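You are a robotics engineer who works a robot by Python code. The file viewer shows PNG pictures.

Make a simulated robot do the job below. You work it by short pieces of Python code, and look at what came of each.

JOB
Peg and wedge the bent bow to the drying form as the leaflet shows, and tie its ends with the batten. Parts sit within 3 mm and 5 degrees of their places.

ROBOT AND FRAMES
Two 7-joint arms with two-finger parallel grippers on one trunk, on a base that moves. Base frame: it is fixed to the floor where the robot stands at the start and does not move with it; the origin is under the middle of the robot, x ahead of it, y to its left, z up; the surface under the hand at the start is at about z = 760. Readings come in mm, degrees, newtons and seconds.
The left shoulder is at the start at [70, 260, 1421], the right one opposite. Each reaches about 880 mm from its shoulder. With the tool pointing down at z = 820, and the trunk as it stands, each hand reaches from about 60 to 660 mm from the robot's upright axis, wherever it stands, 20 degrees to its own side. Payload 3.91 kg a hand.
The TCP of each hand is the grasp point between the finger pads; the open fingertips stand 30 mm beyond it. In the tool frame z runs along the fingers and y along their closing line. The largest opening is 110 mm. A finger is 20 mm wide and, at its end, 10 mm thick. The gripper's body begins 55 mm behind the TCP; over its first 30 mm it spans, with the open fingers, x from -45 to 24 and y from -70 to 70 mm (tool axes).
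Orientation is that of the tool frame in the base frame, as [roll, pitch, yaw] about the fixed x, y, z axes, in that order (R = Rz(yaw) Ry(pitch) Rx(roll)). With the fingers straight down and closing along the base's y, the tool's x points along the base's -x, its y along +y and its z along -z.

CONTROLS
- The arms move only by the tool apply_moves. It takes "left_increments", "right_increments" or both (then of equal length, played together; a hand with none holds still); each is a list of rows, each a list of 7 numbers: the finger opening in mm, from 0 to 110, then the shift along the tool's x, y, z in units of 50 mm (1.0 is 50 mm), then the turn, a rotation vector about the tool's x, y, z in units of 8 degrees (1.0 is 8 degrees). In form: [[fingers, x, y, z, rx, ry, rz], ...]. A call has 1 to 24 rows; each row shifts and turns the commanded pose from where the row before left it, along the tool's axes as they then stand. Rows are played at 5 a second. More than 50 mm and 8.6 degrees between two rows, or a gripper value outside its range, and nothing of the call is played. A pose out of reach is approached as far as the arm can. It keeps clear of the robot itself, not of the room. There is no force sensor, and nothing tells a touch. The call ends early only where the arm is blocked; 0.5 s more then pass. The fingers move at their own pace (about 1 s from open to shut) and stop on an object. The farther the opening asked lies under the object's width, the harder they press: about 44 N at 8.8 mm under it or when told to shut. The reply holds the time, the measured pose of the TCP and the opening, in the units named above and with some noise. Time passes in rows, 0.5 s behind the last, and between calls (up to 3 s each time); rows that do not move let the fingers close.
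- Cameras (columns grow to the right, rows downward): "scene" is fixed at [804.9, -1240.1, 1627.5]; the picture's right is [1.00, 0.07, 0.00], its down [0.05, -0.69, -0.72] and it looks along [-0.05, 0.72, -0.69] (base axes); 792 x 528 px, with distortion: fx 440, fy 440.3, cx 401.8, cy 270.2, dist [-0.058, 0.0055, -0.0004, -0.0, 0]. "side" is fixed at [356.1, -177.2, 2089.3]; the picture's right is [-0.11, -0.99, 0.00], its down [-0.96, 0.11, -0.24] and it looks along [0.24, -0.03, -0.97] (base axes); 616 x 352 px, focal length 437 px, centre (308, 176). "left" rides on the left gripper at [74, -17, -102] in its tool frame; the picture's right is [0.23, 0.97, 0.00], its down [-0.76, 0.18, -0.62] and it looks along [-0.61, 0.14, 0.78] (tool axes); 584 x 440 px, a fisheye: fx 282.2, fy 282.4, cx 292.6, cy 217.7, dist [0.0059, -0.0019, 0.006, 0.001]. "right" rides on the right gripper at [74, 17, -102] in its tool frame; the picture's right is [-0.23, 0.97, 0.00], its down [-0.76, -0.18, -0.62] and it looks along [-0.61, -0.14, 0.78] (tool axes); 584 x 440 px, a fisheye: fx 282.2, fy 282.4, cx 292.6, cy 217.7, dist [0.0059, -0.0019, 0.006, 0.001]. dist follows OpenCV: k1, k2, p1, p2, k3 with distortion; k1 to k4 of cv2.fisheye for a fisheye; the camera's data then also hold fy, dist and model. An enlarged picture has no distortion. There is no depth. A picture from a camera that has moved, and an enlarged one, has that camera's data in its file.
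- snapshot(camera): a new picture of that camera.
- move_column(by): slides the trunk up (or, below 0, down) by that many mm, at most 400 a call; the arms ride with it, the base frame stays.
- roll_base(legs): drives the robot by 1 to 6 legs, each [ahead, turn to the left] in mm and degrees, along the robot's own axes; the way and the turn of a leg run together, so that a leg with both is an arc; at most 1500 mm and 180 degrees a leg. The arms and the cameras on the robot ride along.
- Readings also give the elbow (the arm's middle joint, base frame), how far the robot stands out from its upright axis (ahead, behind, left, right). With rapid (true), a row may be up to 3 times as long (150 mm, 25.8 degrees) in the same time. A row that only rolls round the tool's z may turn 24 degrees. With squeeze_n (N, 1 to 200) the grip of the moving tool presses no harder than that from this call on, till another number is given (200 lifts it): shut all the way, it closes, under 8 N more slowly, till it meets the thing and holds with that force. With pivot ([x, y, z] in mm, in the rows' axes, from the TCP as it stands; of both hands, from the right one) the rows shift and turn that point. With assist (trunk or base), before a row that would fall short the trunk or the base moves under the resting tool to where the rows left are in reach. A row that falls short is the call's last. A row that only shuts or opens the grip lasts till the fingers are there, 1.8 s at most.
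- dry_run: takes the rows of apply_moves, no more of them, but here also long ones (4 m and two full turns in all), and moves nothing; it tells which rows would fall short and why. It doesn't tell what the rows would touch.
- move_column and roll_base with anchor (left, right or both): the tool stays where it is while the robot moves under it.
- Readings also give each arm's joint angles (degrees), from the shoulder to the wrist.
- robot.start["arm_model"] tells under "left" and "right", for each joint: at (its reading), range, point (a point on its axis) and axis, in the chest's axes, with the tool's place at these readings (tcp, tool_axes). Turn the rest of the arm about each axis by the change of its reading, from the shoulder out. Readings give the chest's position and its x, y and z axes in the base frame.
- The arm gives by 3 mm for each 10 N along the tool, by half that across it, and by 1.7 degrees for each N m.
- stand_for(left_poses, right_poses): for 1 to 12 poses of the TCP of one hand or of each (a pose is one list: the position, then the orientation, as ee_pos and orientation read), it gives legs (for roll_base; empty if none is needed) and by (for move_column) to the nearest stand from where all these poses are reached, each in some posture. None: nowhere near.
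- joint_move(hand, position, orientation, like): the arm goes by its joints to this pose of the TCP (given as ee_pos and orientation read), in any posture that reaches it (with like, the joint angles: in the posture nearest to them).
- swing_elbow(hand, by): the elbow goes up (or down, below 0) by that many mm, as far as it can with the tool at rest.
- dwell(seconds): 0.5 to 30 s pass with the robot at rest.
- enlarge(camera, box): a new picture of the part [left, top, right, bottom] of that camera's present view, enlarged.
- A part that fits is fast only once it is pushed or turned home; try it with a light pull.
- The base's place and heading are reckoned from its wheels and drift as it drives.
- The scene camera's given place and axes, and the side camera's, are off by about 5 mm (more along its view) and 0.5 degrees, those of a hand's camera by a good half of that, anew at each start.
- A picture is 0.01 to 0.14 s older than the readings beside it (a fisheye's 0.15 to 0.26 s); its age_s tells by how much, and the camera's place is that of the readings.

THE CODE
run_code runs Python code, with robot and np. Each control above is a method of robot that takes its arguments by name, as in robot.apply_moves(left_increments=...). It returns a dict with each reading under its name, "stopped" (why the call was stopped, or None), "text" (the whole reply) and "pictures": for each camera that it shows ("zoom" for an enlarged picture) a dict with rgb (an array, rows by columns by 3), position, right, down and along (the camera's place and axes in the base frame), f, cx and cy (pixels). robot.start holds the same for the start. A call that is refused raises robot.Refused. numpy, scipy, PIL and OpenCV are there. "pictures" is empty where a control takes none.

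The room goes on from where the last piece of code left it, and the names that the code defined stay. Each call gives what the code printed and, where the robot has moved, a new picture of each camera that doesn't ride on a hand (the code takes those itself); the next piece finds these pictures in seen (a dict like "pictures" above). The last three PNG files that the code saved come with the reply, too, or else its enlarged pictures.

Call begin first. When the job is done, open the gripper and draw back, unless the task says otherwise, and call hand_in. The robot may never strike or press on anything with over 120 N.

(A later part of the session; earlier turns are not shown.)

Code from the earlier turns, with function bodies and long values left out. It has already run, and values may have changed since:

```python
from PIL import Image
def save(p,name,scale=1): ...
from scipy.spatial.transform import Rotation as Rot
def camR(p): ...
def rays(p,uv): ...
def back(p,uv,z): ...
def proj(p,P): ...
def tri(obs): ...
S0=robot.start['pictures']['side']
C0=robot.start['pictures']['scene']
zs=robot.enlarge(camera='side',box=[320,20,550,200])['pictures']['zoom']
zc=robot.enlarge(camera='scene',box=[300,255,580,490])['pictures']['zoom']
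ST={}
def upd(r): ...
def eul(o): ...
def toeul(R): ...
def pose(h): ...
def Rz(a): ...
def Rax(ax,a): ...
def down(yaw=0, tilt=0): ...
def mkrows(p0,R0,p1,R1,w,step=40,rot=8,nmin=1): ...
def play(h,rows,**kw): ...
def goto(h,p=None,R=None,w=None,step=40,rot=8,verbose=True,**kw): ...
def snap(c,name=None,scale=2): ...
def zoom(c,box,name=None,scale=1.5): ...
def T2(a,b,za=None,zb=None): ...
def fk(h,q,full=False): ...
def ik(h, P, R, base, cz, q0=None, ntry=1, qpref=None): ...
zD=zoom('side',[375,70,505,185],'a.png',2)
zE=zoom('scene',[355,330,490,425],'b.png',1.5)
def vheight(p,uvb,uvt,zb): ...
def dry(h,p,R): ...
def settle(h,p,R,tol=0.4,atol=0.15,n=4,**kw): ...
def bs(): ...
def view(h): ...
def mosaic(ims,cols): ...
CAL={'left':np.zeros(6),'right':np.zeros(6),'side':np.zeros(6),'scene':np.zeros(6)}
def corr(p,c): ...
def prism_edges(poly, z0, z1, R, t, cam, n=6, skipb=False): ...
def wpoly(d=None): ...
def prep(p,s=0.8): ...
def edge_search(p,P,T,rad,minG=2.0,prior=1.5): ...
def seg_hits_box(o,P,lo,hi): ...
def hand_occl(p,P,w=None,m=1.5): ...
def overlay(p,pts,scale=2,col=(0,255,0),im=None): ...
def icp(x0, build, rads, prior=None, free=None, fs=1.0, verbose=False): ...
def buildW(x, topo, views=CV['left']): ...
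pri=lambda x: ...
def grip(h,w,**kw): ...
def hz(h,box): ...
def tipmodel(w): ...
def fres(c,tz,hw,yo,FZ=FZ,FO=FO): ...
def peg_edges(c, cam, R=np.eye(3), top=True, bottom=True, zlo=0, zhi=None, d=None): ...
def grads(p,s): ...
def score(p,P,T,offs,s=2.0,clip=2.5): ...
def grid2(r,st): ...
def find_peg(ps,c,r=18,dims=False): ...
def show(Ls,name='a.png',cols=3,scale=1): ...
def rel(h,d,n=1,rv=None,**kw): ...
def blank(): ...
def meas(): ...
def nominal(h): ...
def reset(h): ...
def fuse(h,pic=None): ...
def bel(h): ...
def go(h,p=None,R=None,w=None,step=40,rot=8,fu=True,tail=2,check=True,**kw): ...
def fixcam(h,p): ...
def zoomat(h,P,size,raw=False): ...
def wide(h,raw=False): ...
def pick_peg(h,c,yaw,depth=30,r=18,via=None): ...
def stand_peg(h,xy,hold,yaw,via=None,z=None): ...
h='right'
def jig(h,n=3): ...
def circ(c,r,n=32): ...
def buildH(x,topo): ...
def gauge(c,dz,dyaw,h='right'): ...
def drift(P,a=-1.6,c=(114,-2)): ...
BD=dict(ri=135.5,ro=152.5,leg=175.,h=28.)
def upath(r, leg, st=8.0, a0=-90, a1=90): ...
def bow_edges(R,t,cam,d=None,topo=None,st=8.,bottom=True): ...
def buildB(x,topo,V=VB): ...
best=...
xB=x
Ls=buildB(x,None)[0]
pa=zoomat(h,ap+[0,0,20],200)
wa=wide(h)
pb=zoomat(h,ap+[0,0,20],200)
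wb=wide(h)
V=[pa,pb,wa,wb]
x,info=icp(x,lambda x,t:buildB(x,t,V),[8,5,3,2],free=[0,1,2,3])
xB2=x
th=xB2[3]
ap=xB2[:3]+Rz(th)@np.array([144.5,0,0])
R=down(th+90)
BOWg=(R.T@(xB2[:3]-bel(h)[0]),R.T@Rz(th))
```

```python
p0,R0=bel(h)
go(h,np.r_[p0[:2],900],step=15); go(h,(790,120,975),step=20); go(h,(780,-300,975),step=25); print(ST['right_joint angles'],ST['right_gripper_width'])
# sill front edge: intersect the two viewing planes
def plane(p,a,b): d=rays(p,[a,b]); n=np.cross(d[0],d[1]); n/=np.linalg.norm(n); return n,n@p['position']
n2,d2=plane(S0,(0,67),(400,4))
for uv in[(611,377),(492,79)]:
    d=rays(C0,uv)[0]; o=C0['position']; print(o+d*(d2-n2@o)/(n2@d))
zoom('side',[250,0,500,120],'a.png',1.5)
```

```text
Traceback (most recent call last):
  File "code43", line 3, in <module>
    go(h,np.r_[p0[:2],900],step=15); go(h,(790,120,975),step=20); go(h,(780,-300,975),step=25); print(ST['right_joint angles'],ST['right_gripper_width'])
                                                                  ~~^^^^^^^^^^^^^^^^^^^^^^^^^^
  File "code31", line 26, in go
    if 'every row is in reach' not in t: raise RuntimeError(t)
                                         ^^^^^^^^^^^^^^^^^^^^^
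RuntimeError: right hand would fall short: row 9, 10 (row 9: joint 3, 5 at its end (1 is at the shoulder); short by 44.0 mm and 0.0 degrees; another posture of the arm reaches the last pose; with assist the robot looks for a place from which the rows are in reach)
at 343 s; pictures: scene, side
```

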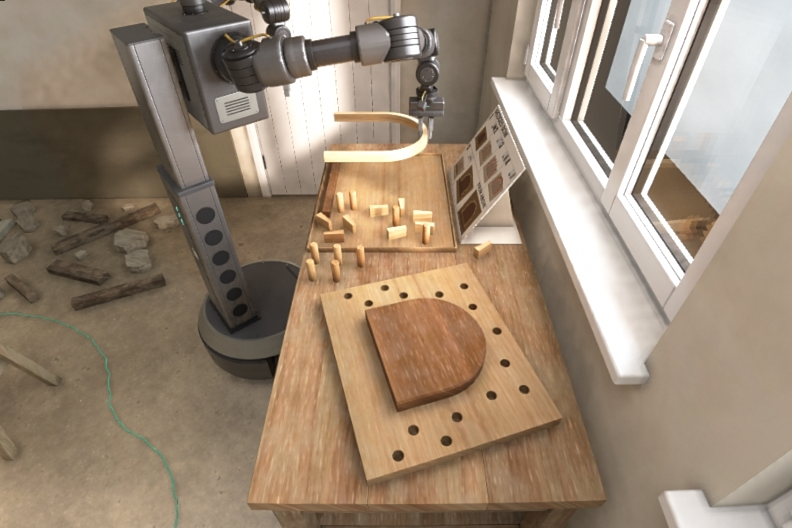

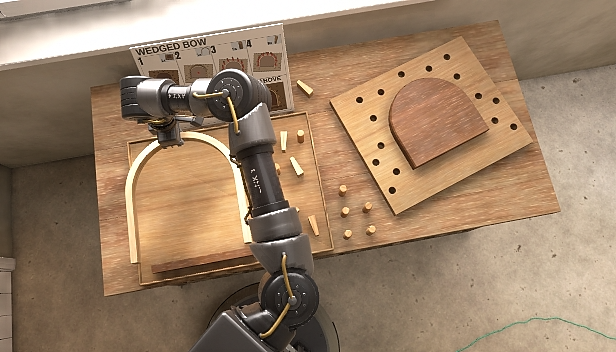

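```python
print(ST['right_joint angles'],ST['chest position'])
r=upd(robot.move_column(by=50,anchor='right')); upd(robot.dwell(seconds=0.6)); print(r['text']); reset('right'); reset('left')
for P in [(780,-300,950),(780,-300,975)]: dry(h,P,bel(h)[1])
def plane(p,a,b): d=rays(p,[a,b]); n=np.cross(d[0],d[1]); n/=np.linalg.norm(n); return n,n@p['position']
n2,d2=plane(S0,(0,67),(400,4))
for uv in[(611,377),(492,79)]:
    d=rays(C0,uv)[0]; o=C0['position']; print(o+d*(d2-n2@o)/(n2@d))
zS=zoom('side',[250,0,500,120],'a.png',1.5)
```

```text
[102.9, 38.9, -119.0, 83.7, -70.4, 12.3, 83.8] [115.5, 0.5, 1256.1]
time: 344.2
left_ee_pos: [240.7, 453.7, 1032.2]
left_orientation: [179.9, -0.3, -168.5]
left_gripper_width: 44.5
left_joint angles: [102.9, 38.2, -110.9, 132.2, -73.9, -0.9, 150.9]
left_elbow: [72.9, 603.6, 1364.5]
right_ee_pos: [790.0, 121.5, 974.7]
right_orientation: [179.9, 0.0, -86.5]
right_gripper_width: 17.9
right_joint angles: [97.4, 38.1, -119.9, 81.5, -65.7, 9.5, 83.1]
right_elbow: [718.1, -85.1, 1330.0]
trunk travel left (down, up): [-816.0, 124.0]
robot x, y, heading: [112.2, -4.6, 42.9]
stands out: [636.0, 284.0, 546.0, 555.0]
chest position: [115.6, -0.2, 1304.7]
chest axes: [[0.7347, 0.6784, -0.0004], [-0.6784, 0.7347, 0.0001], [0.0004, 0.0002, 1.0]]
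every row is in reach
every row is in reach
[1151.35 -785.79  951.55]
[1059.19  669.05  943.21]
at 345 s; pictures: scene, side, a.png
```

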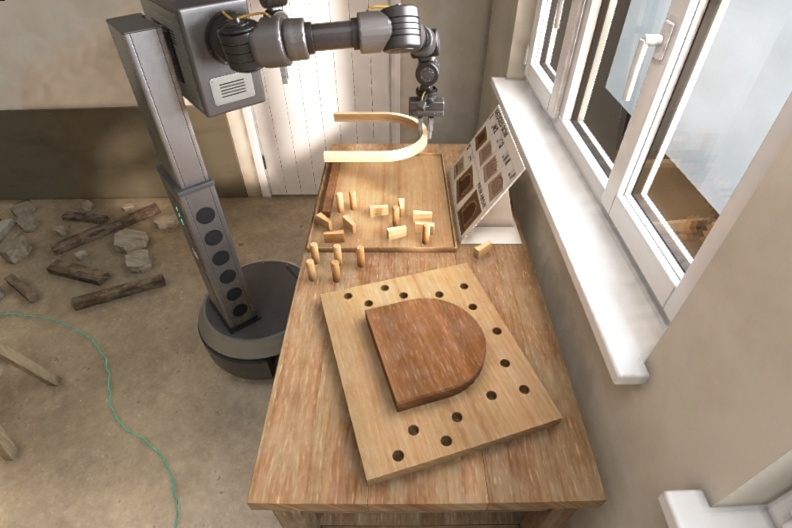

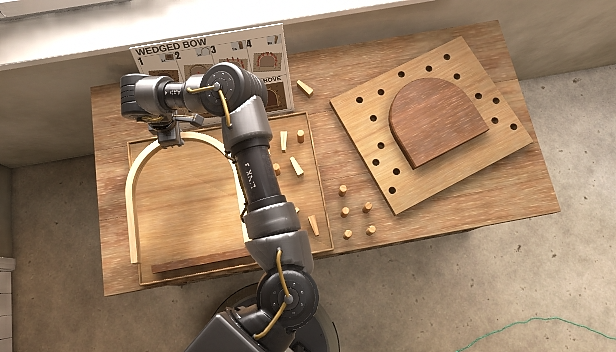

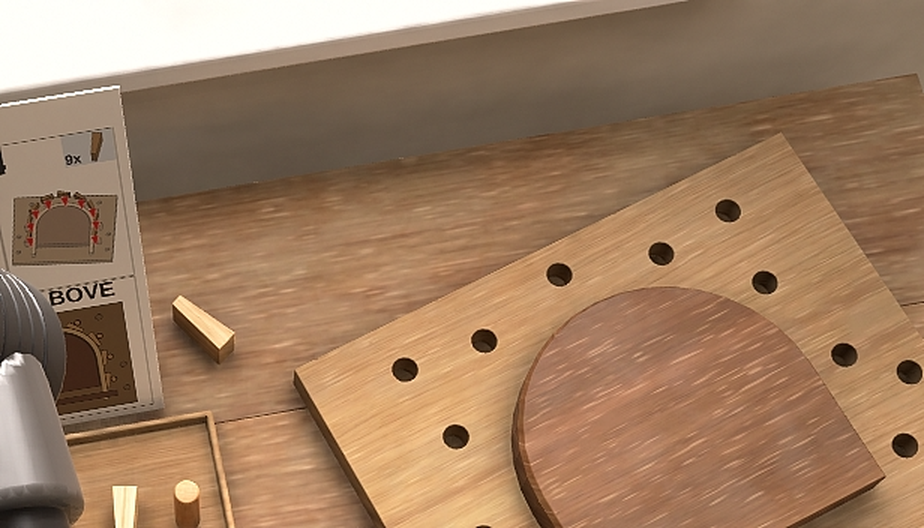

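```python
go(h,(770,-290,965),step=25); print(ST['right_joint angles'],ST['right_gripper_width'])
r=upd(robot.roll_base(legs=[[0,50]])); print(r['text'])
```

```text
[105.8, 96.6, -119.4, 98.0, -76.8, -3.6, 40.7] 17.9
time: 351.7
left_ee_pos: [-143.8, 392.7, 1032.9]
left_orientation: [179.8, -0.3, -119.6]
left_gripper_width: 44.5
left_joint angles: [102.6, 38.2, -110.9, 132.1, -73.9, -1.2, 150.7]
left_elbow: [-367.2, 368.3, 1365.0]
right_ee_pos: [765.3, 301.9, 964.6]
right_orientation: [179.9, 0.0, -37.7]
right_gripper_width: 17.9
right_joint angles: [105.7, 96.6, -119.3, 97.8, -76.7, -3.6, 40.6]
right_elbow: [753.7, 77.2, 1289.6]
trunk travel left (down, up): [-817.0, 123.0]
robot x, y, heading: [115.3, -1.8, 91.8]
stands out: [450.0, 284.0, 545.0, 727.0]
chest position: [117.2, -0.7, 1307.8]
chest axes: [[-0.0289, 0.9996, 0.0], [-0.9996, -0.0289, 0.001], [0.001, 0.0, 1.0]]
at 352 s; pictures: scene, side
```

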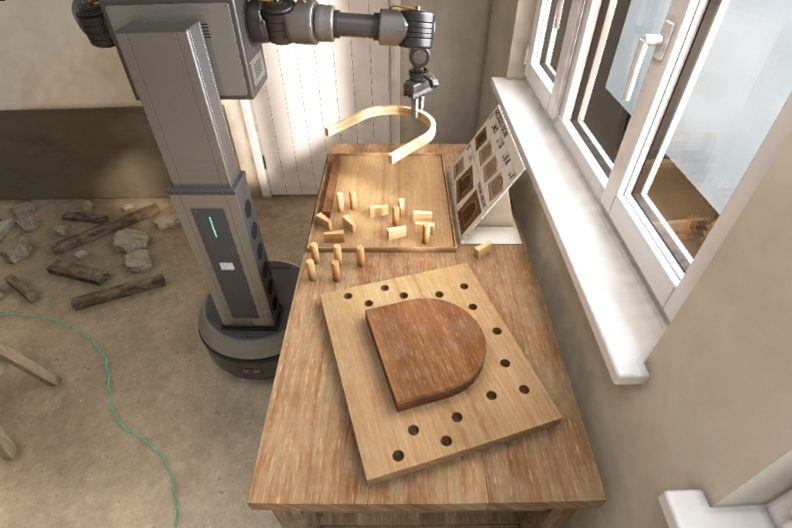

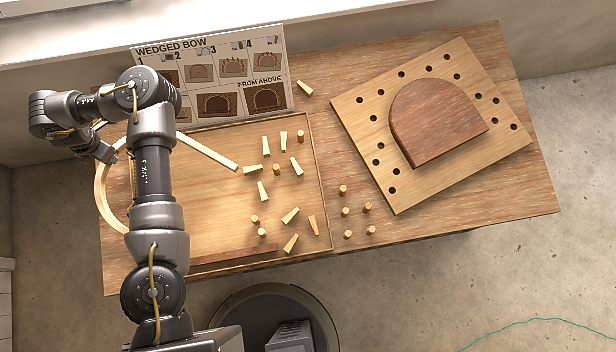

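```python
r=upd(robot.roll_base(legs=[[-560,0]])); print(ST['robot x, y, heading'],ST['right_ee_pos'],r['stopped'])
if not r['stopped']:
    r=upd(robot.roll_base(legs=[[0,60-ST['robot x, y, heading'][2]]])); upd(robot.dwell(seconds=0.6)); print(r['text'])
zoom('side',[280,220,560,352],'a.png',1.5)
```

```text
[128.0, -574.4, 90.5] [784.2, -285.7, 965.4] None
time: 357.6
left_ee_pos: [116.2, -100.9, 1033.6]
left_orientation: [179.8, -0.2, -151.6]
left_gripper_width: 44.5
left_joint angles: [102.6, 38.2, -110.9, 132.2, -74.0, -1.2, 150.8]
left_elbow: [-87.5, -6.5, 1365.4]
right_ee_pos: [838.4, -657.1, 965.3]
right_orientation: [179.9, 0.0, -69.4]
right_gripper_width: 17.9
right_joint angles: [105.5, 96.5, -119.2, 97.8, -76.7, -3.5, 40.6]
right_elbow: [709.6, -844.0, 1287.1]
trunk travel left (down, up): [-817.0, 123.0]
robot x, y, heading: [128.2, -572.9, 59.8]
stands out: [450.0, 284.0, 545.0, 726.0]
chest position: [129.2, -573.1, 1306.8]
chest axes: [[0.5036, 0.8639, 0.0], [-0.8639, 0.5036, 0.0009], [0.0008, -0.0004, 1.0]]
at 358 s; pictures: scene, side, a.png
```

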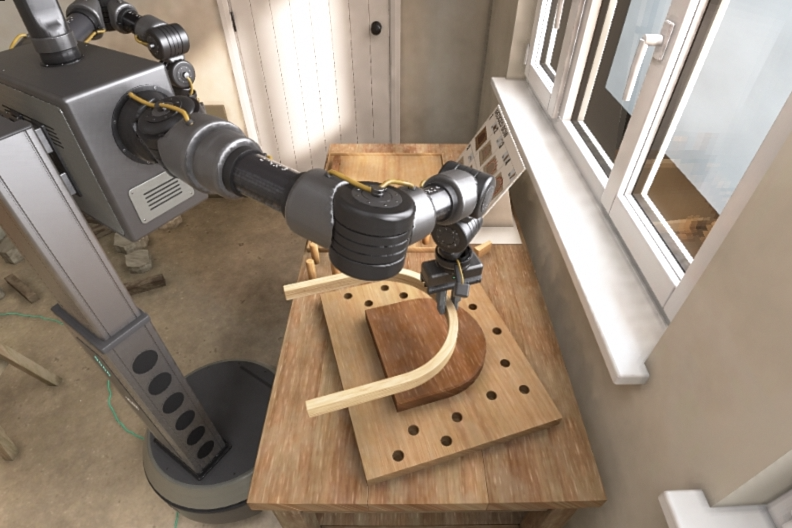

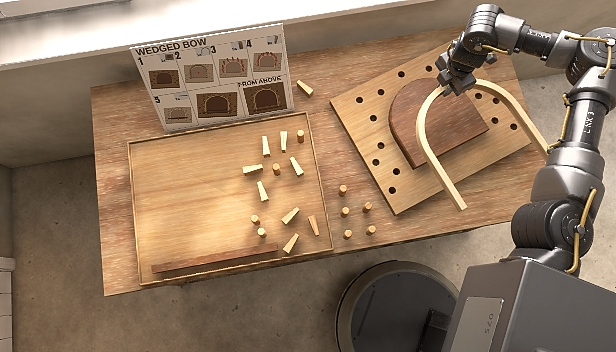

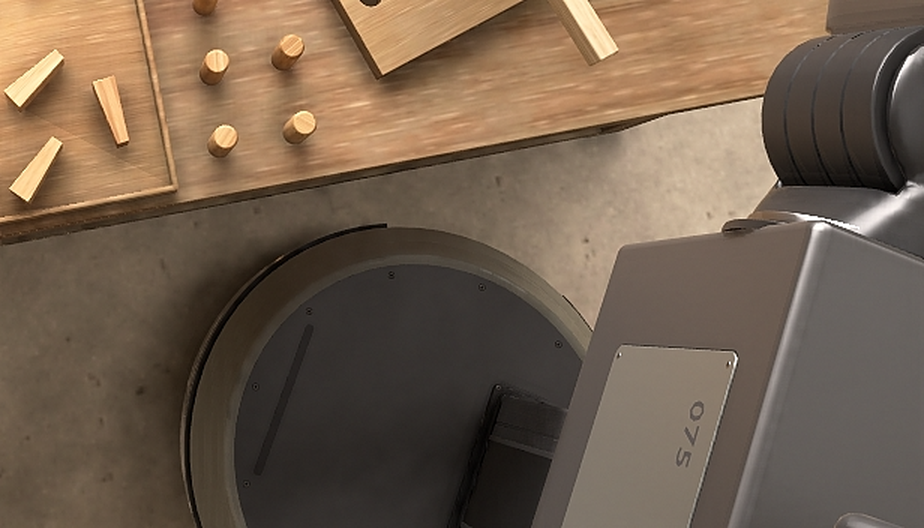

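```python
r=upd(robot.roll_base(legs=[[55,0]])); upd(robot.dwell(seconds=0.8)); print(ST['robot x, y, heading'],r['stopped']); reset('right'); reset('left')
go(h,(975,-565,930),down(110),step=25); print(ST['right_joint angles'],ST['chest position'])
go(h,(975,-565,905),step=15); jig(h,3)
pw=wide(h); save(pw,'a.png',2)
```

```text
[159.5, -526.2, 59.6] None
[92.4, 75.4, -124.4, 63.2, -61.1, 14.4, 30.7] [157.2, -522.8, 1308.5]
at 365 s; pictures: scene, side, a.png
```

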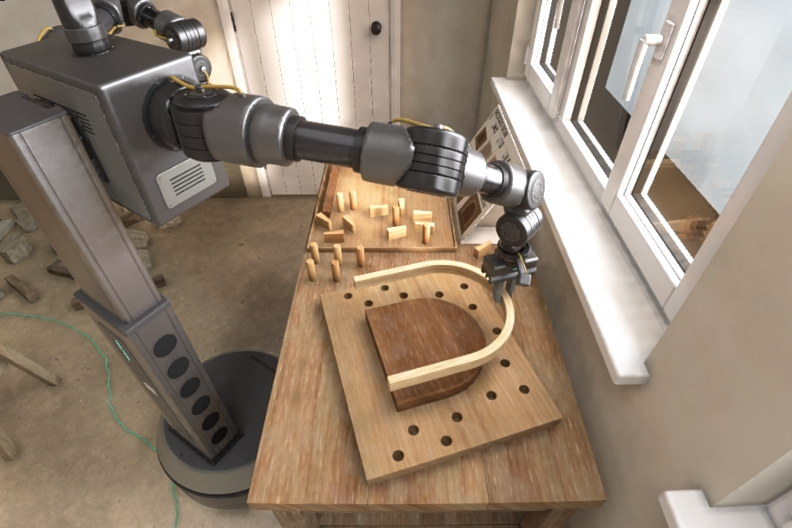

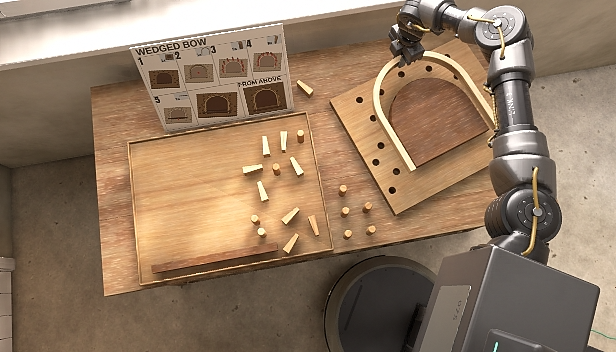

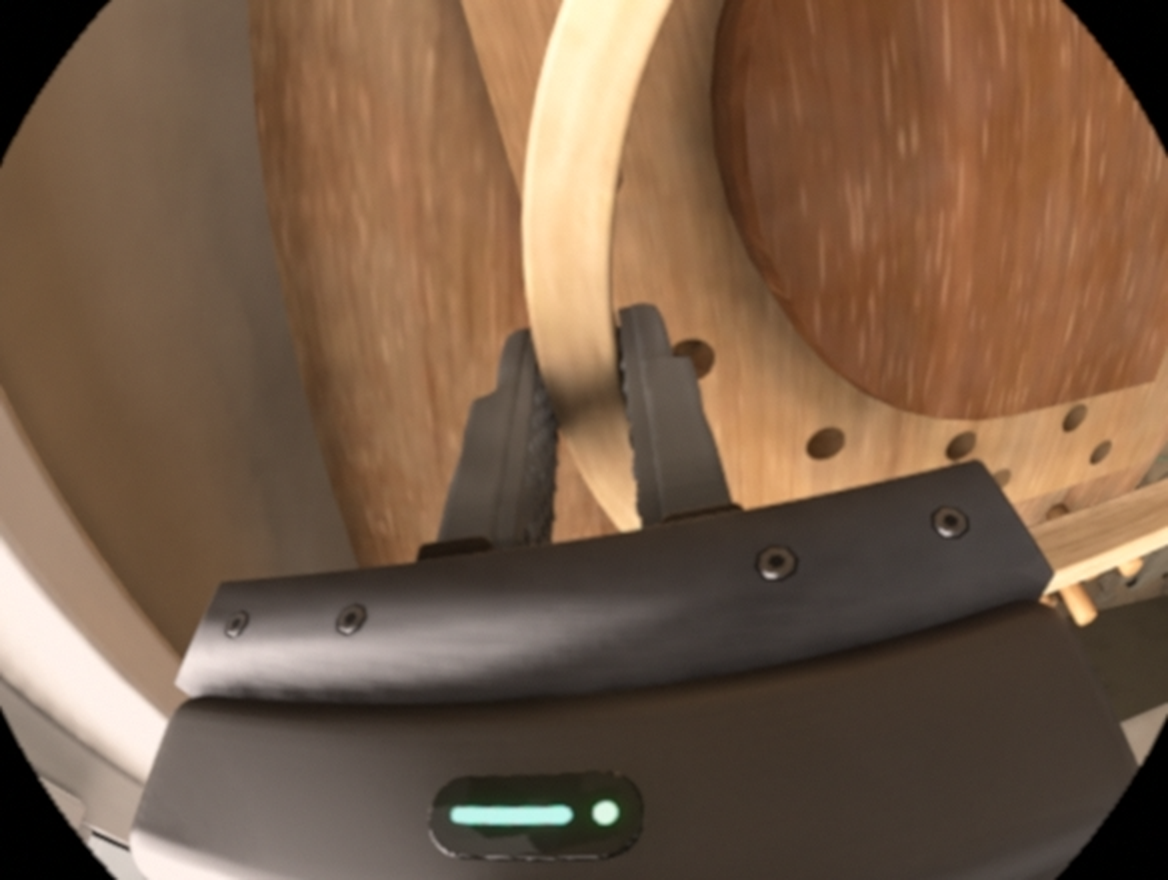

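```python
FR=181.8; k_=FR/181
HN={'L1':(-95.1*k_,FR),'L2':(0,FR),'L3':(FR*.5,FR*.8660),'L4':(FR*.8660,FR*.5),'T':(FR,0),'R4':(FR*.8660,-FR*.5),'R3':(FR*.5,-FR*.8660),'R2':(0,-FR),'R1':(-95.1*k_,-FR)}
HO={'a':(-140*k_,222*k_),'b':(-40*k_,222*k_),'c':(165.4*k_,165.4*k_),'d':(-140*k_,-222*k_),'e':(-40*k_,-222*k_),'f':(165.4*k_,-165.4*k_)}
HALL=np.array([[*v,0] for v in list(HN.values())+list(HO.values())])
def holes_model(H=HALL,r=11.4,n=16):
    PT=[circ(c,r,n) for c in H]; return np.vstack([a for a,b in PT]),np.vstack([b for a,b in PT])
def toform(p,F):   # F=(x,y,z,heading)
    q=dict(p); R=Rz(F[3]); q['position']=R.T@(np.array(p['position'])-F[:3])
    for k in('right','down','along'): q[k]=R.T@np.array(p[k])
    if 'tcp' in p: q['tcp']=R.T@(p['tcp']-F[:3]); q['Rt']=R.T@p['Rt']
    return q
F0=np.array([822.,-621,781.5,21.2])
PH,TH=holes_model()
for nm,pics in(('side',[zs,zD,zS]),('scene',[zc,zE])):
    for p in pics: prep(p)
    def b(x,t): return [(corr(toform(p,F0),x),PH,TH) for p in pics],1
    x,info=icp(np.zeros(6),b,[8,6,4,3,2,2],prior=lambda x:np.r_[x[:3]/30,x[3:]/3]); CAL[nm]=x; print(nm,x,info)
def fz(c,box): p=zoom(c,box); prep(p); return corr(toform(p,F0),CAL[c])
def fzat(c,P,size):
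    q=corr(toform(S0 if c=='side' else C0,F0),CAL[c]); u=proj(q,P)[0]; a=(616,352) if c=='side' else (792,528)
    sx=size/2; sy=sx*a[1]/a[0]; u=np.clip(u,[sx,sy],[a[0]-sx,a[1]-sy]); return fz(c,[u[0]-sx,u[1]-sy,u[0]+sx,u[1]+sy])
def block_edges(cam,x,topo=None):
    # x: r bottom, r top, h of chamfer start, h, back edge
    o=np.array(cam); P,T,N=upath(x[0],x[4]); v=(((o-P)*N).sum(1)>30) if topo is None else topo
    P2,T2,_=upath(x[1],x[4]); s=np.linspace(-.95,.95,25); B=np.c_[-x[4]+0*s,s*x[1],0*s]; TB=np.tile([0,1.,0],(25,1))
    return np.vstack([P[v],P[v]+[0,0,x[2]],P2+[0,0,x[3]],B+[0,0,x[3]],B]),np.vstack([T[v],T[v],T2,TB,TB]),v
PF=[corr(toform(p,F0),CAL[n]) for p,n in((zD,'side'),(zc,'scene'),(zE,'scene'))]
def bb(x,topo):
    L=[];tp=[]
    for i,p in enumerate(PF):
        P,T,v=block_edges(p['position'],x,None if topo is None else topo[i]); L.append((p,P,T)); tp.append(v)
    return L,tp
xK,info=icp([134,130,32,41,116],bb,[4,3,2,2]); print(xK,info)
L=bb(xK,None)[0]; Image.fromarray(mosaic([overlay(p,np.vstack([P,PH]),1.1) for p,P,T in L[::-1]],2)).save('a.png')
```

```text
side [-0.08  4.43  0.58 -0.22 -0.01 -0.12] (580, 0.20013275729770405, 0.9948275862068966)
scene [-9.39  4.65 -2.86 -0.21 -0.45  0.14] (270, 0.25143390717733927, 1.0)
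[134.23 130.79  30.81  36.48 115.56] (605, 0.19727801304142326, 0.9752066115702479)
at 365 s; pictures: a.png
```

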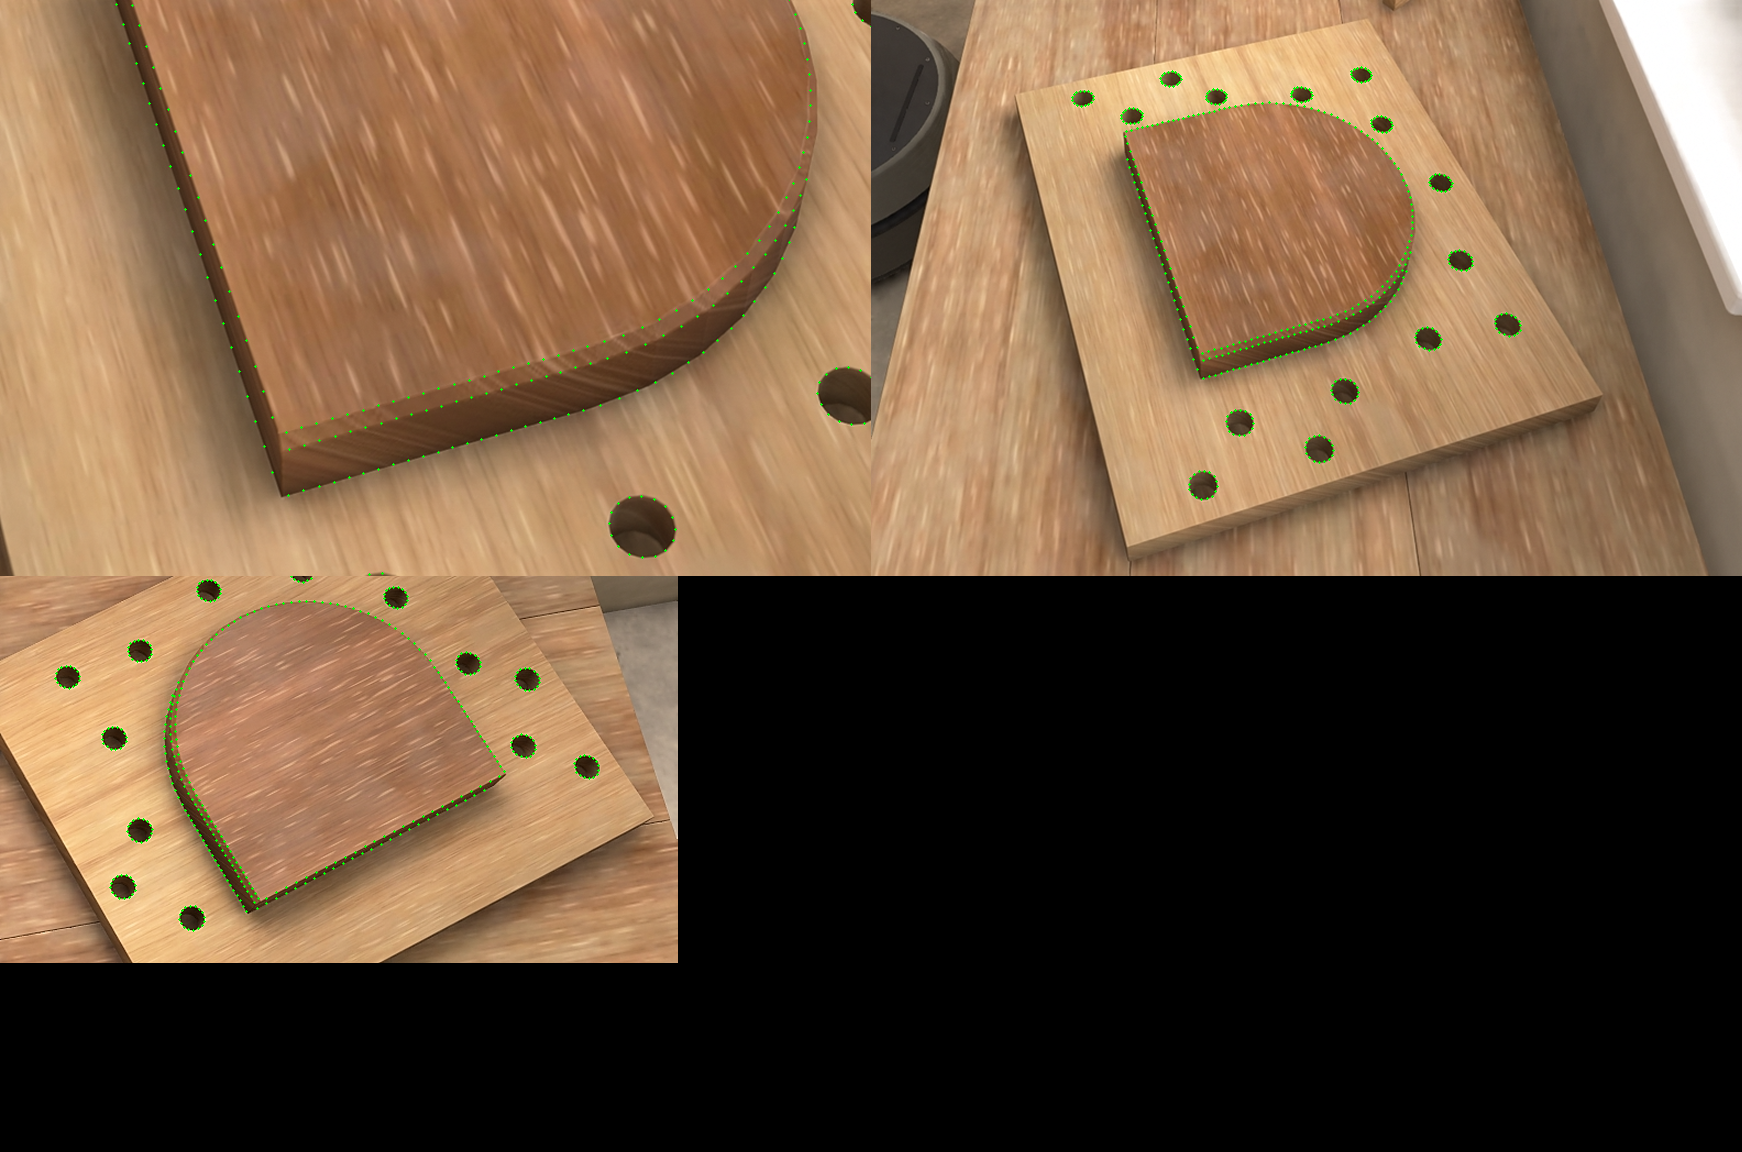

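```python
def form_pts(cam,H=None):
    P,T=holes_model(HALL if H is None else H); P2,T2,_=block_edges(cam,xK); return np.vstack([P,P2]),np.vstack([T,T2])
def fit_form(ps,F,r=0,ang=(0,),free=(0,1,2,3),H=None,rads=(4,3,2)):
    F=np.array(F,float)
    for p in ps: prep(p)
    if r>0:
        best=None; offs=grid2(r,1.5 if r>6 else 0.7)
        for a in ang:
            G=F+[0,0,0,a]; S=0
            for p in ps:
                q=toform(p,G); P,T=holes_model(HALL if H is None else H); S=S+score(q,P,T,offs,s=1.5,clip=6); p.update({k:v for k,v in q.items() if k.startswith('gr')})
            if best is None or S.max()>best[0]: G[:3]+=Rz(G[3])@offs[S.argmax()]; best=(S.max(),G)
        F=best[1]
    smp=[form_pts(toform(p,F)['position'],H) for p in ps]
    def b(x,t): return [(toform(p,x),P,T) for p,(P,T) in zip(ps,smp)],1
    x,info=icp(F,b,rads,free=list(free)); return x,info,b(x,None)[0]
F,info,L=fit_form([pw],[822,-621,789,21.2],r=36,ang=(-2,-1,0,1,2)); print(F,info)
def bow_in_form(g=None):
    p0,R0=bel(h); g=g or BOWg; return Rz(F[3]).T@(p0+R0@g[0]-F[:3]), Rz(F[3]).T@R0@g[1]
def fit_bow(t0,R0,free=range(6),rads=(6,4,3,2),extra=[]):
    V=[fzat('side',t0+[0,0,20],170),fzat('scene',t0+[0,0,20],230)]+extra
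    def b(x,topo):
        L=[];tp=[];R=Rot.from_rotvec(np.radians(x[3:6])).as_matrix()@R0
        for i,p in enumerate(V):
            P,T,t=bow_edges(R,x[:3],p['position'],None,None if topo is None else topo[i],st=6); L.append((p,P,T)); tp.append(t)
        return L,tp
    x,info=icp(np.r_[t0,0,0,0],b,rads,free=list(free)); return x[:3],Rot.from_rotvec(np.radians(x[3:6])).as_matrix()@R0,info,b(x,None)[0]
t0,R0=bow_in_form(); print(t0,toeul(R0))
t1,R1,info,L2=fit_bow(t0,R0); print(t1,toeul(R1),info)
Image.fromarray(mosaic([overlay(p,P[~hand_occl(p,P)],1.1) for p,P,T in L2[::-1]+L],2)).save('a.png')
```

```text
[ 781.06 -605.12  786.81   23.07] (43, 1.0521004081704608, 0.6511627906976745)
[ 49.39 -32.68  85.46] [ 0.02  0.07 -2.9 ]
[ 47.76 -32.06  87.11] [ 0.26 -0.49 -3.07] (281, 1.1190466105791568, 0.6298932384341637)
at 365 s; pictures: a.png
```

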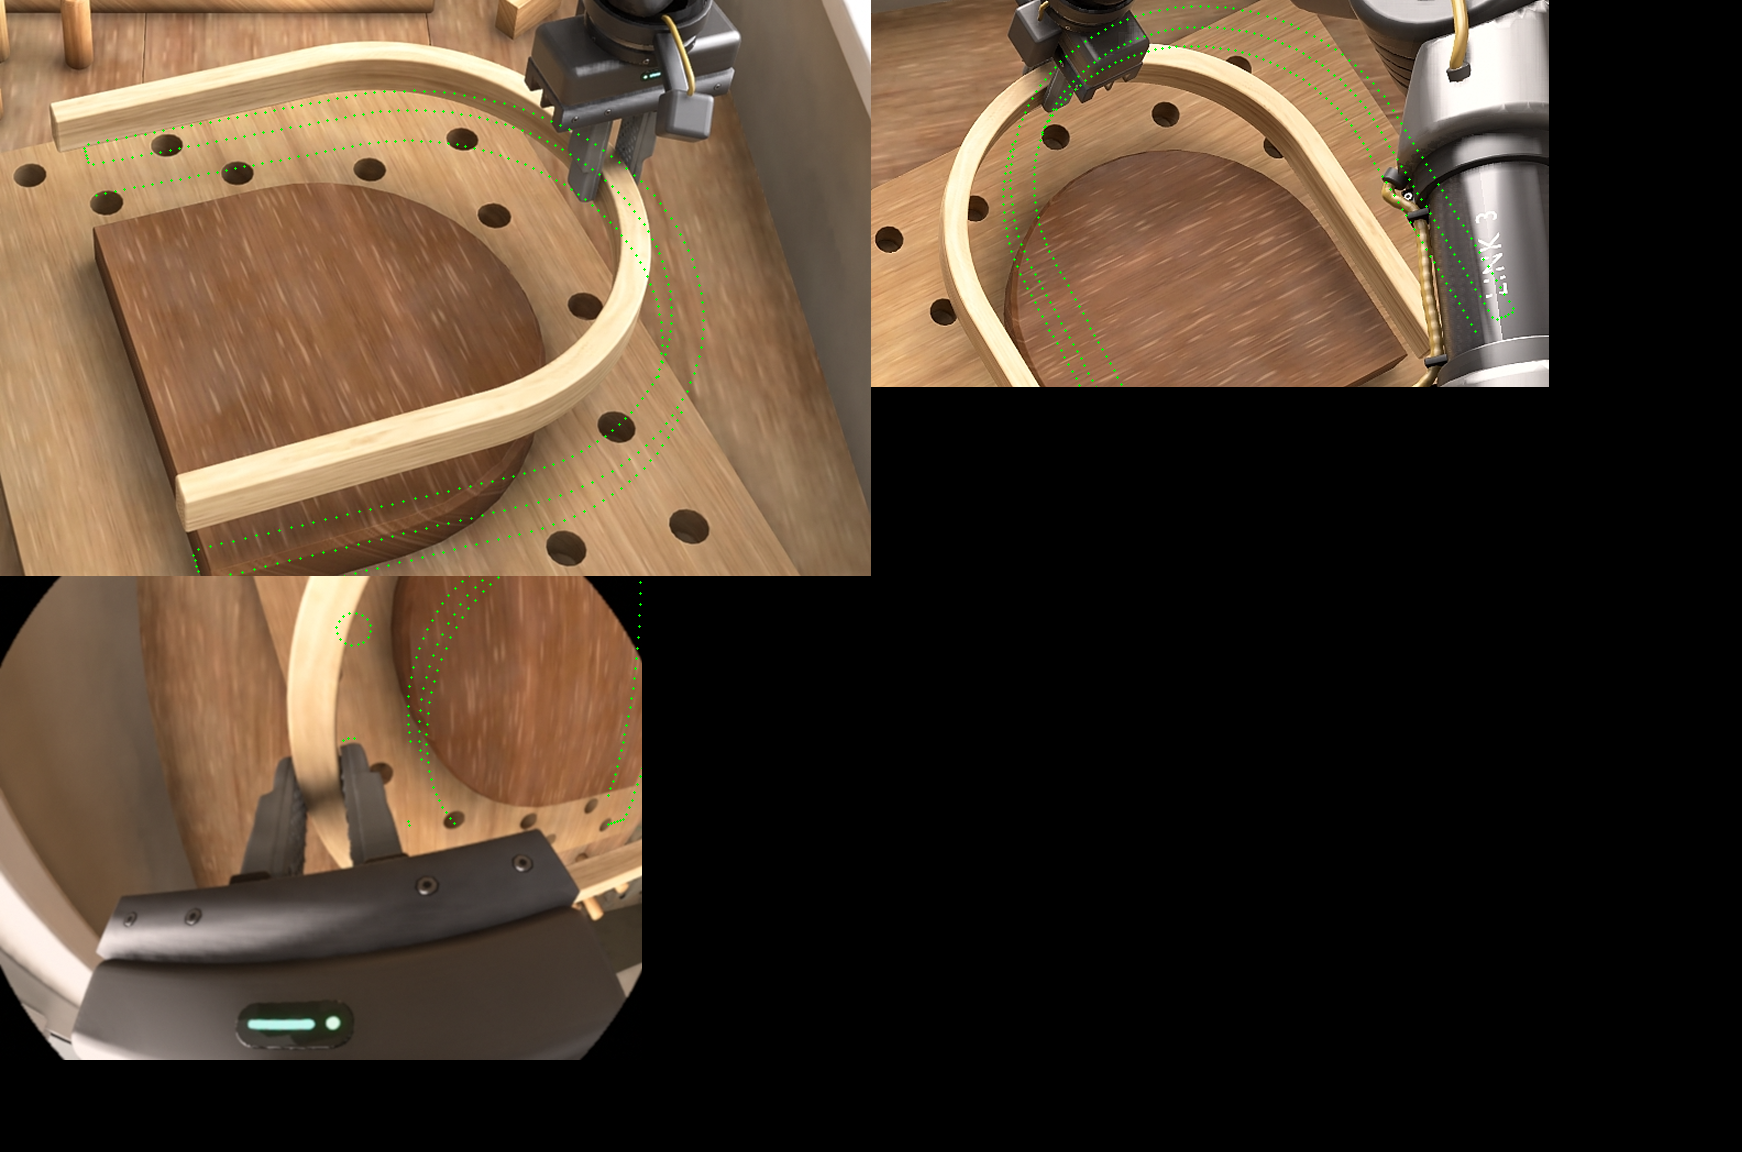

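```python
def rigid2(A,B):
    A=np.array(A)[:,:2];B=np.array(B)[:,:2]; a=A-A.mean(0);b=B-B.mean(0); th=np.degrees(np.arctan2((a[:,0]*b[:,1]-a[:,1]*b[:,0]).sum(),(a*b).sum())); t=B.mean(0)-Rz(th)[:2,:2]@A.mean(0); return t,th,A@Rz(th)[:2,:2].T+t-B
X=back(pw,np.array([(692,357),(826,442),(961,445),(1075,418)])/2,789); t,th,e=rigid2([HN[k] for k in('L4','L3','L2','L1')],X); print(t,th,e)
F,info,L=fit_form([pw],[*t,789,th],free=(0,1,3)); print(F,info)
t0,R0=bow_in_form(); print(t0,toeul(R0))
t1,R1,info,L2=fit_bow(t0,R0,rads=(10,8,6,4,3,2)); print(t1,toeul(R1),info)
Image.fromarray(mosaic([overlay(p,P[~hand_occl(p,P)],1.)[:480] for p,P,T in L2[::-1]+L],3)).save('a.png')
```

```text
[ 803.01 -656.65] 19.596463064084258 [[-0.62  0.06]
 [-0.5  -0.23]
 [-0.08  0.03]
 [ 1.21  0.13]]
[ 805.09 -655.93  789.     19.96] (122, 0.32694157611875463, 0.9344262295081968)
[45.84 26.01 83.27] [0.02 0.07 0.2 ]
[46.47 24.84 81.22] [ 0.19 -0.27  0.05] (727, 0.1792168252967742, 0.9491059147180193)
at 365 s; pictures: none, as the robot has not moved
```

```python
def move_bow(t1,R1,tt,Rt=np.eye(3),rotate=True,**kw):
    # bring the held bow from (t1,R1) to (tt,Rt), form frame
    p0,R0=bel(h); RF=Rz(F[3]); D=RF@(Rt@R1.T)@RF.T if rotate else np.eye(3)
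    g=(R0.T@(F[:3]+RF@t1-p0)); Rn=D@R0; pn=F[:3]+RF@np.array(tt,float)-Rn@g
    return go(h,pn,Rn,**kw)
move_bow(t1,R1,(27,0,48),step=12)
t1,R1,info,L2=fit_bow(np.array([27,0,48.]),np.eye(3)); print(t1,toeul(R1),info, 'leg ends',(R1@np.array([[-174,144,0],[-174,-144,0]]).T).T+t1)
Image.fromarray(mosaic([overlay(p,P[::2],1.1) for p,P,T in L2[::-1]],2)).save('b.png')
```

```text
[26.92 -1.73 47.42] [-0.28  0.03  0.33] (712, 0.15030368371581393, 0.9480337078651685) leg ends [[-147.91  141.25   46.8 ]
 [-146.24 -146.74   48.21]]
at 367 s; pictures: scene, side, b.png
```

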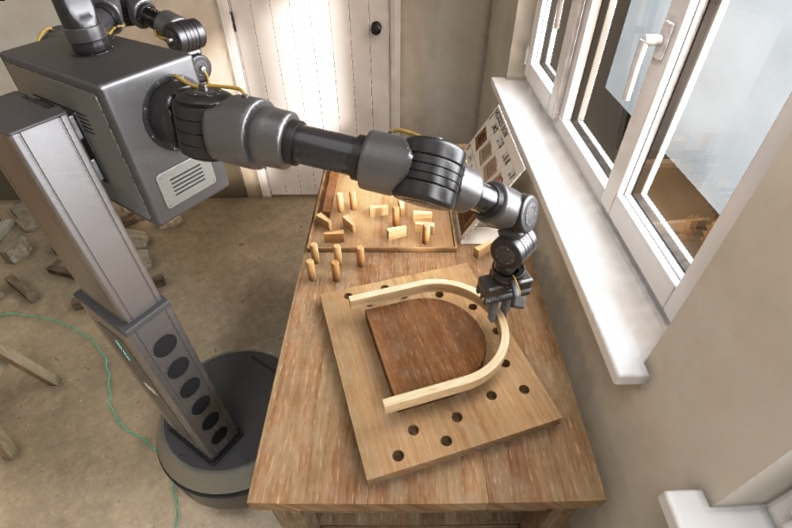

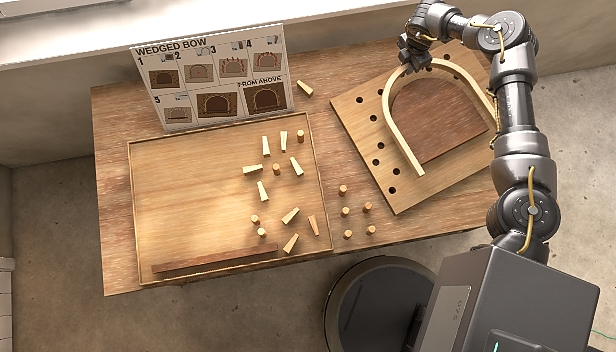

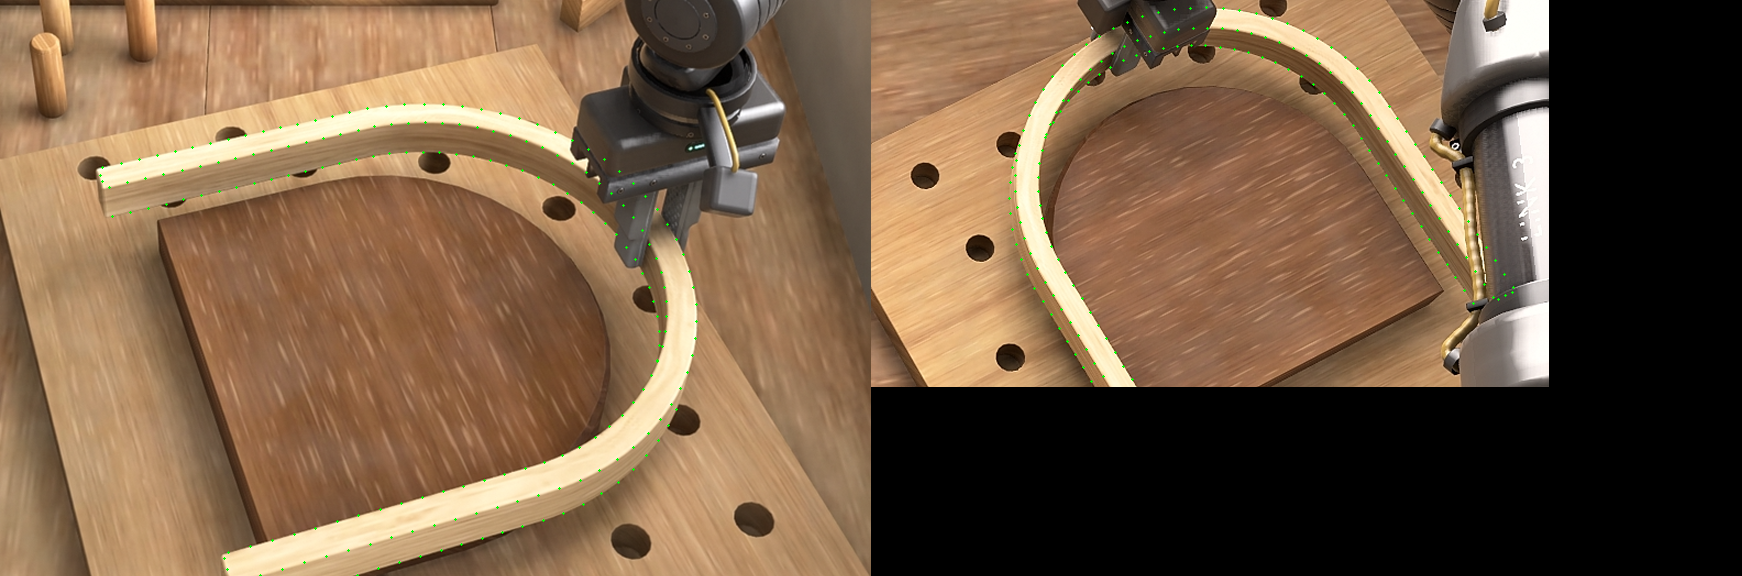

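```python
for z in(41,38,26,12):
    dev=move_bow(t1,R1,(27,0,z),step=4,fu=False); upd(robot.dwell(seconds=0.5))
    t1,R1,info,L2=fit_bow(np.array([27,0,z*1.]),np.eye(3),rads=(5,3,2)); print(z,dev,t1,toeul(R1),info)
    if abs(t1[2]-z)>2.5 or (z<40 and abs(t1[1])>1.6): break
Image.fromarray(mosaic([overlay(p,P[::2],1.1) for p,P,T in L2[::-1]],2)).save('a.png')
```

```text
41 [ 0.66 -0.33 -0.35] [27.49  0.19 39.91] [-0.   -0.17 -0.29] (714, 0.1410506511833604, 0.9565826330532213)
38 [ 0.52 -0.7  -1.42] [27.67 -0.93 38.66] [0.02 0.23 0.23] (715, 0.1509219740572193, 0.9538461538461539)
26 [ 2.4   0.43 -0.52] [26.72  0.17 26.62] [0.21 0.08 0.17] (702, 0.15614791209163384, 0.9444444444444444)
12 [-0.58  0.49 -1.69] [26.95  0.86 11.53] [-0.1   0.15 -0.11] (659, 0.15498590544317156, 0.9408194233687405)
at 373 s; pictures: scene, side, a.png
```

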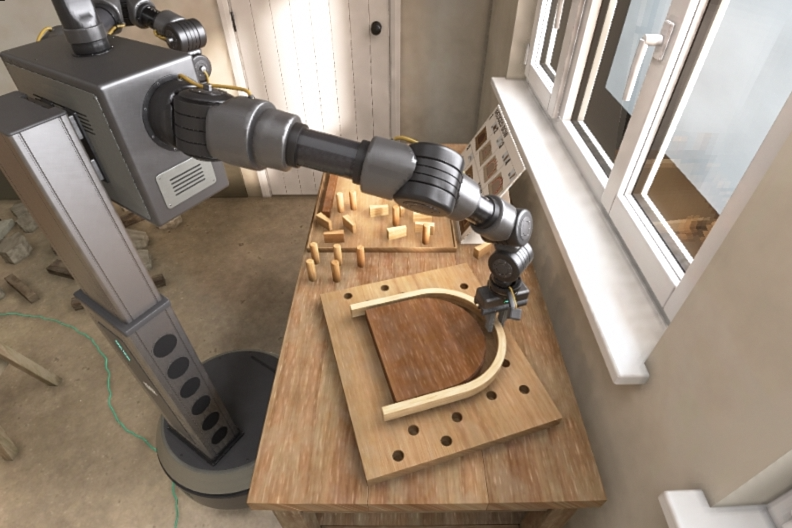

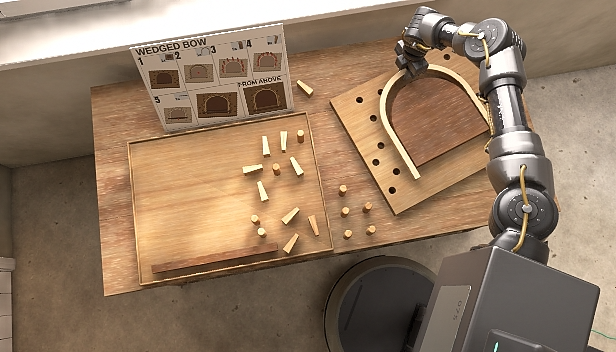

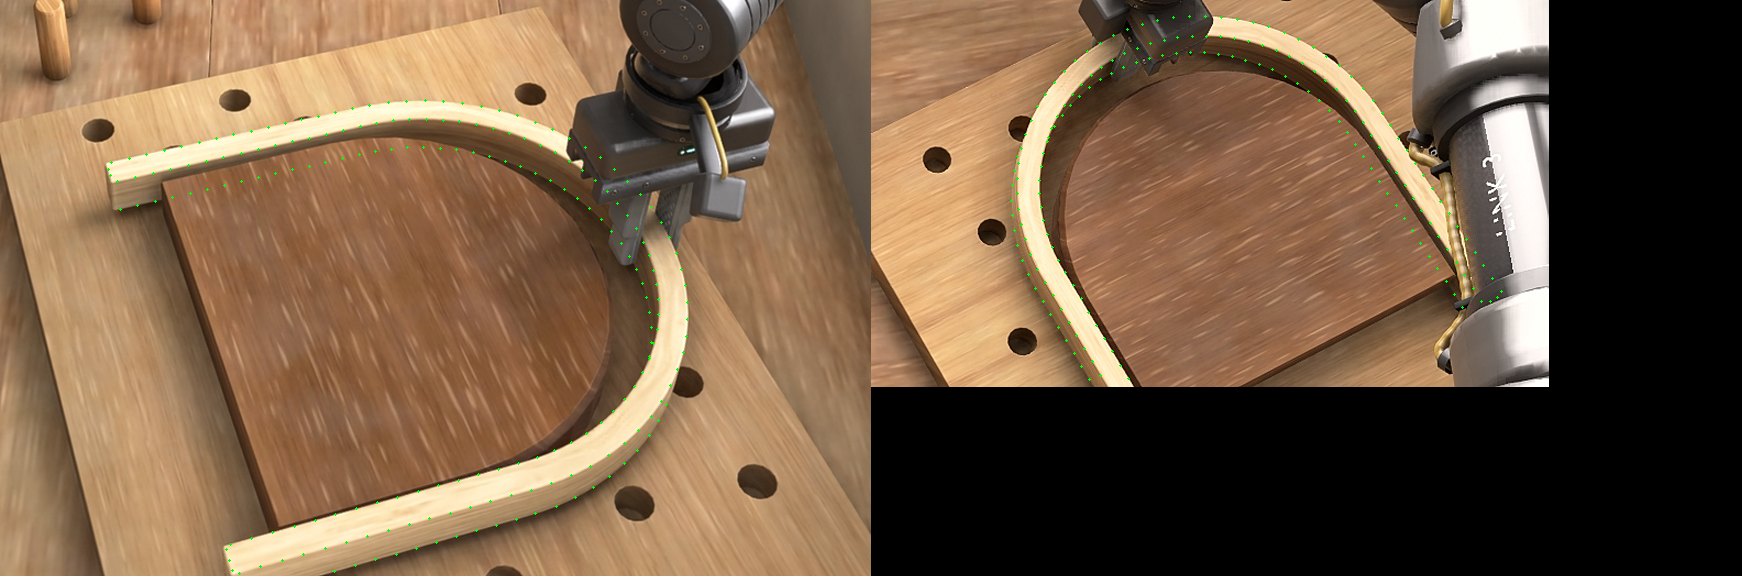

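```python
dev=move_bow(t1,R1,(27,0.3,0.0),rotate=False,step=3,fu=False); upd(robot.dwell(seconds=0.5))
t1,R1,info,L2=fit_bow(np.array([27,0,0.]),np.eye(3),rads=(5,3,2)); print(dev,t1,toeul(R1),info,bel(h)[0])
if t1[2]<1.5:
    grip(h,25); p0,R0=bel(h); go(h,p0+[0,0,60],step=10,fu=False); go(h,p0+[0,0,75])
    t1,R1,info,L2=fit_bow(np.array([27,0,0.]),np.eye(3),rads=(5,3,2)); print(t1,toeul(R1),info)
pw=wide(h); save(pw,'a.png',1.5)
```

```text
[-1.52  0.59  1.04] [26.78  0.7   1.63] [ 0.02  0.06 -0.19] (639, 0.2465254342274722, 0.9280125195618153) [ 964.22 -595.59  825.36]
at 375 s; pictures: scene, side, a.png
```

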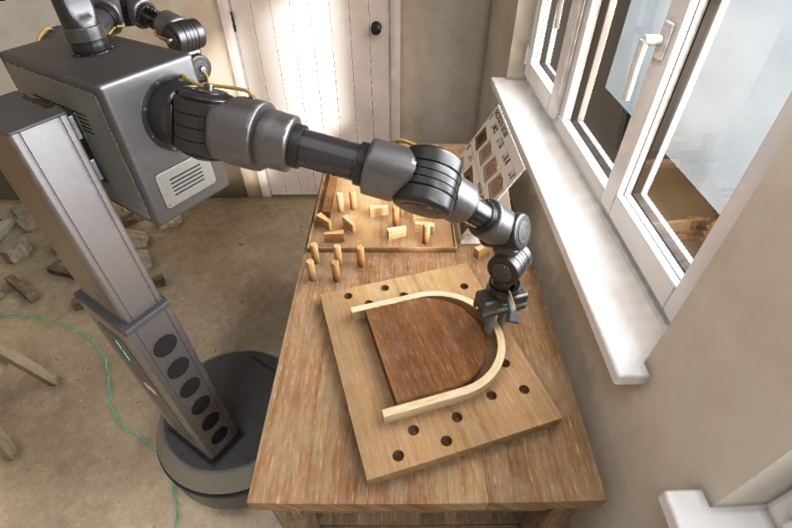

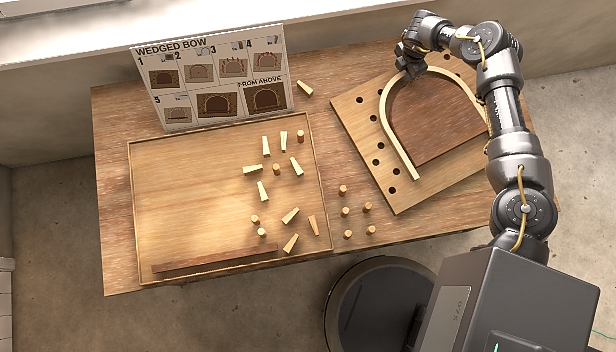

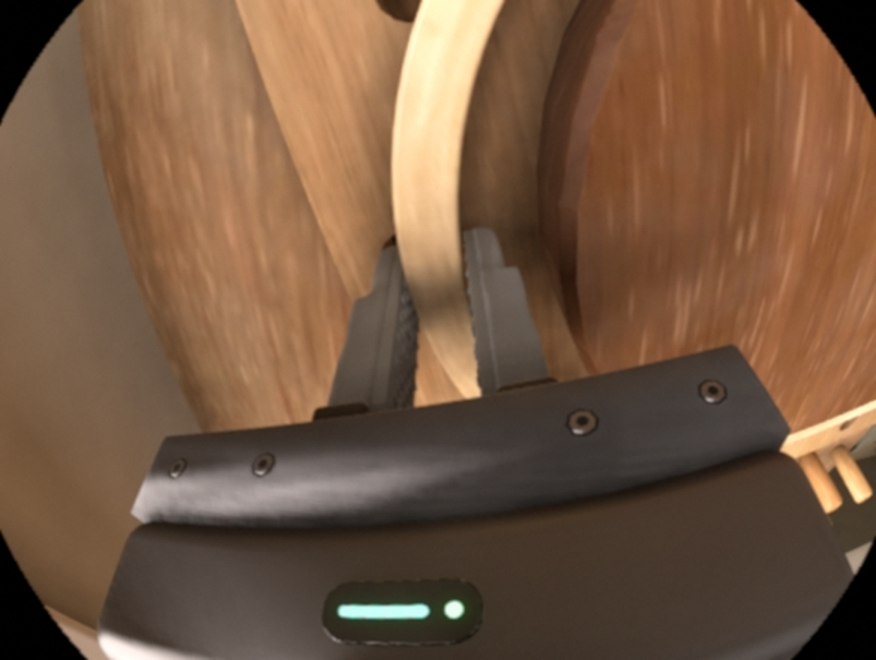

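```python
p0,R0=bel(h); dev=go(h,p0+[0,0,-1.5],step=1,fu=False); upd(robot.dwell(seconds=0.5))
t1,R1,info,L2=fit_bow(np.array([27,0,0.]),np.eye(3),rads=(4,3,2)); print(dev,t1,toeul(R1),info,bel(h)[0])
grip(h,26); p0,R0=bel(h); go(h,p0+[0,0,60],step=10,fu=False); go(h,p0+[0,0,75])
t1,R1,info,L2=fit_bow(np.array([27,0,0.]),np.eye(3),rads=(4,3,2)); print(t1,toeul(R1),info)
grip(h,0); print(ST['right_gripper_width']); pw=wide(h); save(pw,'a.png',1.5)
```

```text
[-1.92  0.19  2.54] [26.23  0.72  1.66] [-0.01  0.08 -0.16] (636, 0.2612519117362906, 0.9229559748427673) [ 964.22 -595.59  823.86]
[26.26  0.73  1.52] [ 0.   -0.   -0.17] (667, 0.23492067275056008, 0.9430284857571214)
0.0
at 381 s; pictures: scene, side, a.png
```

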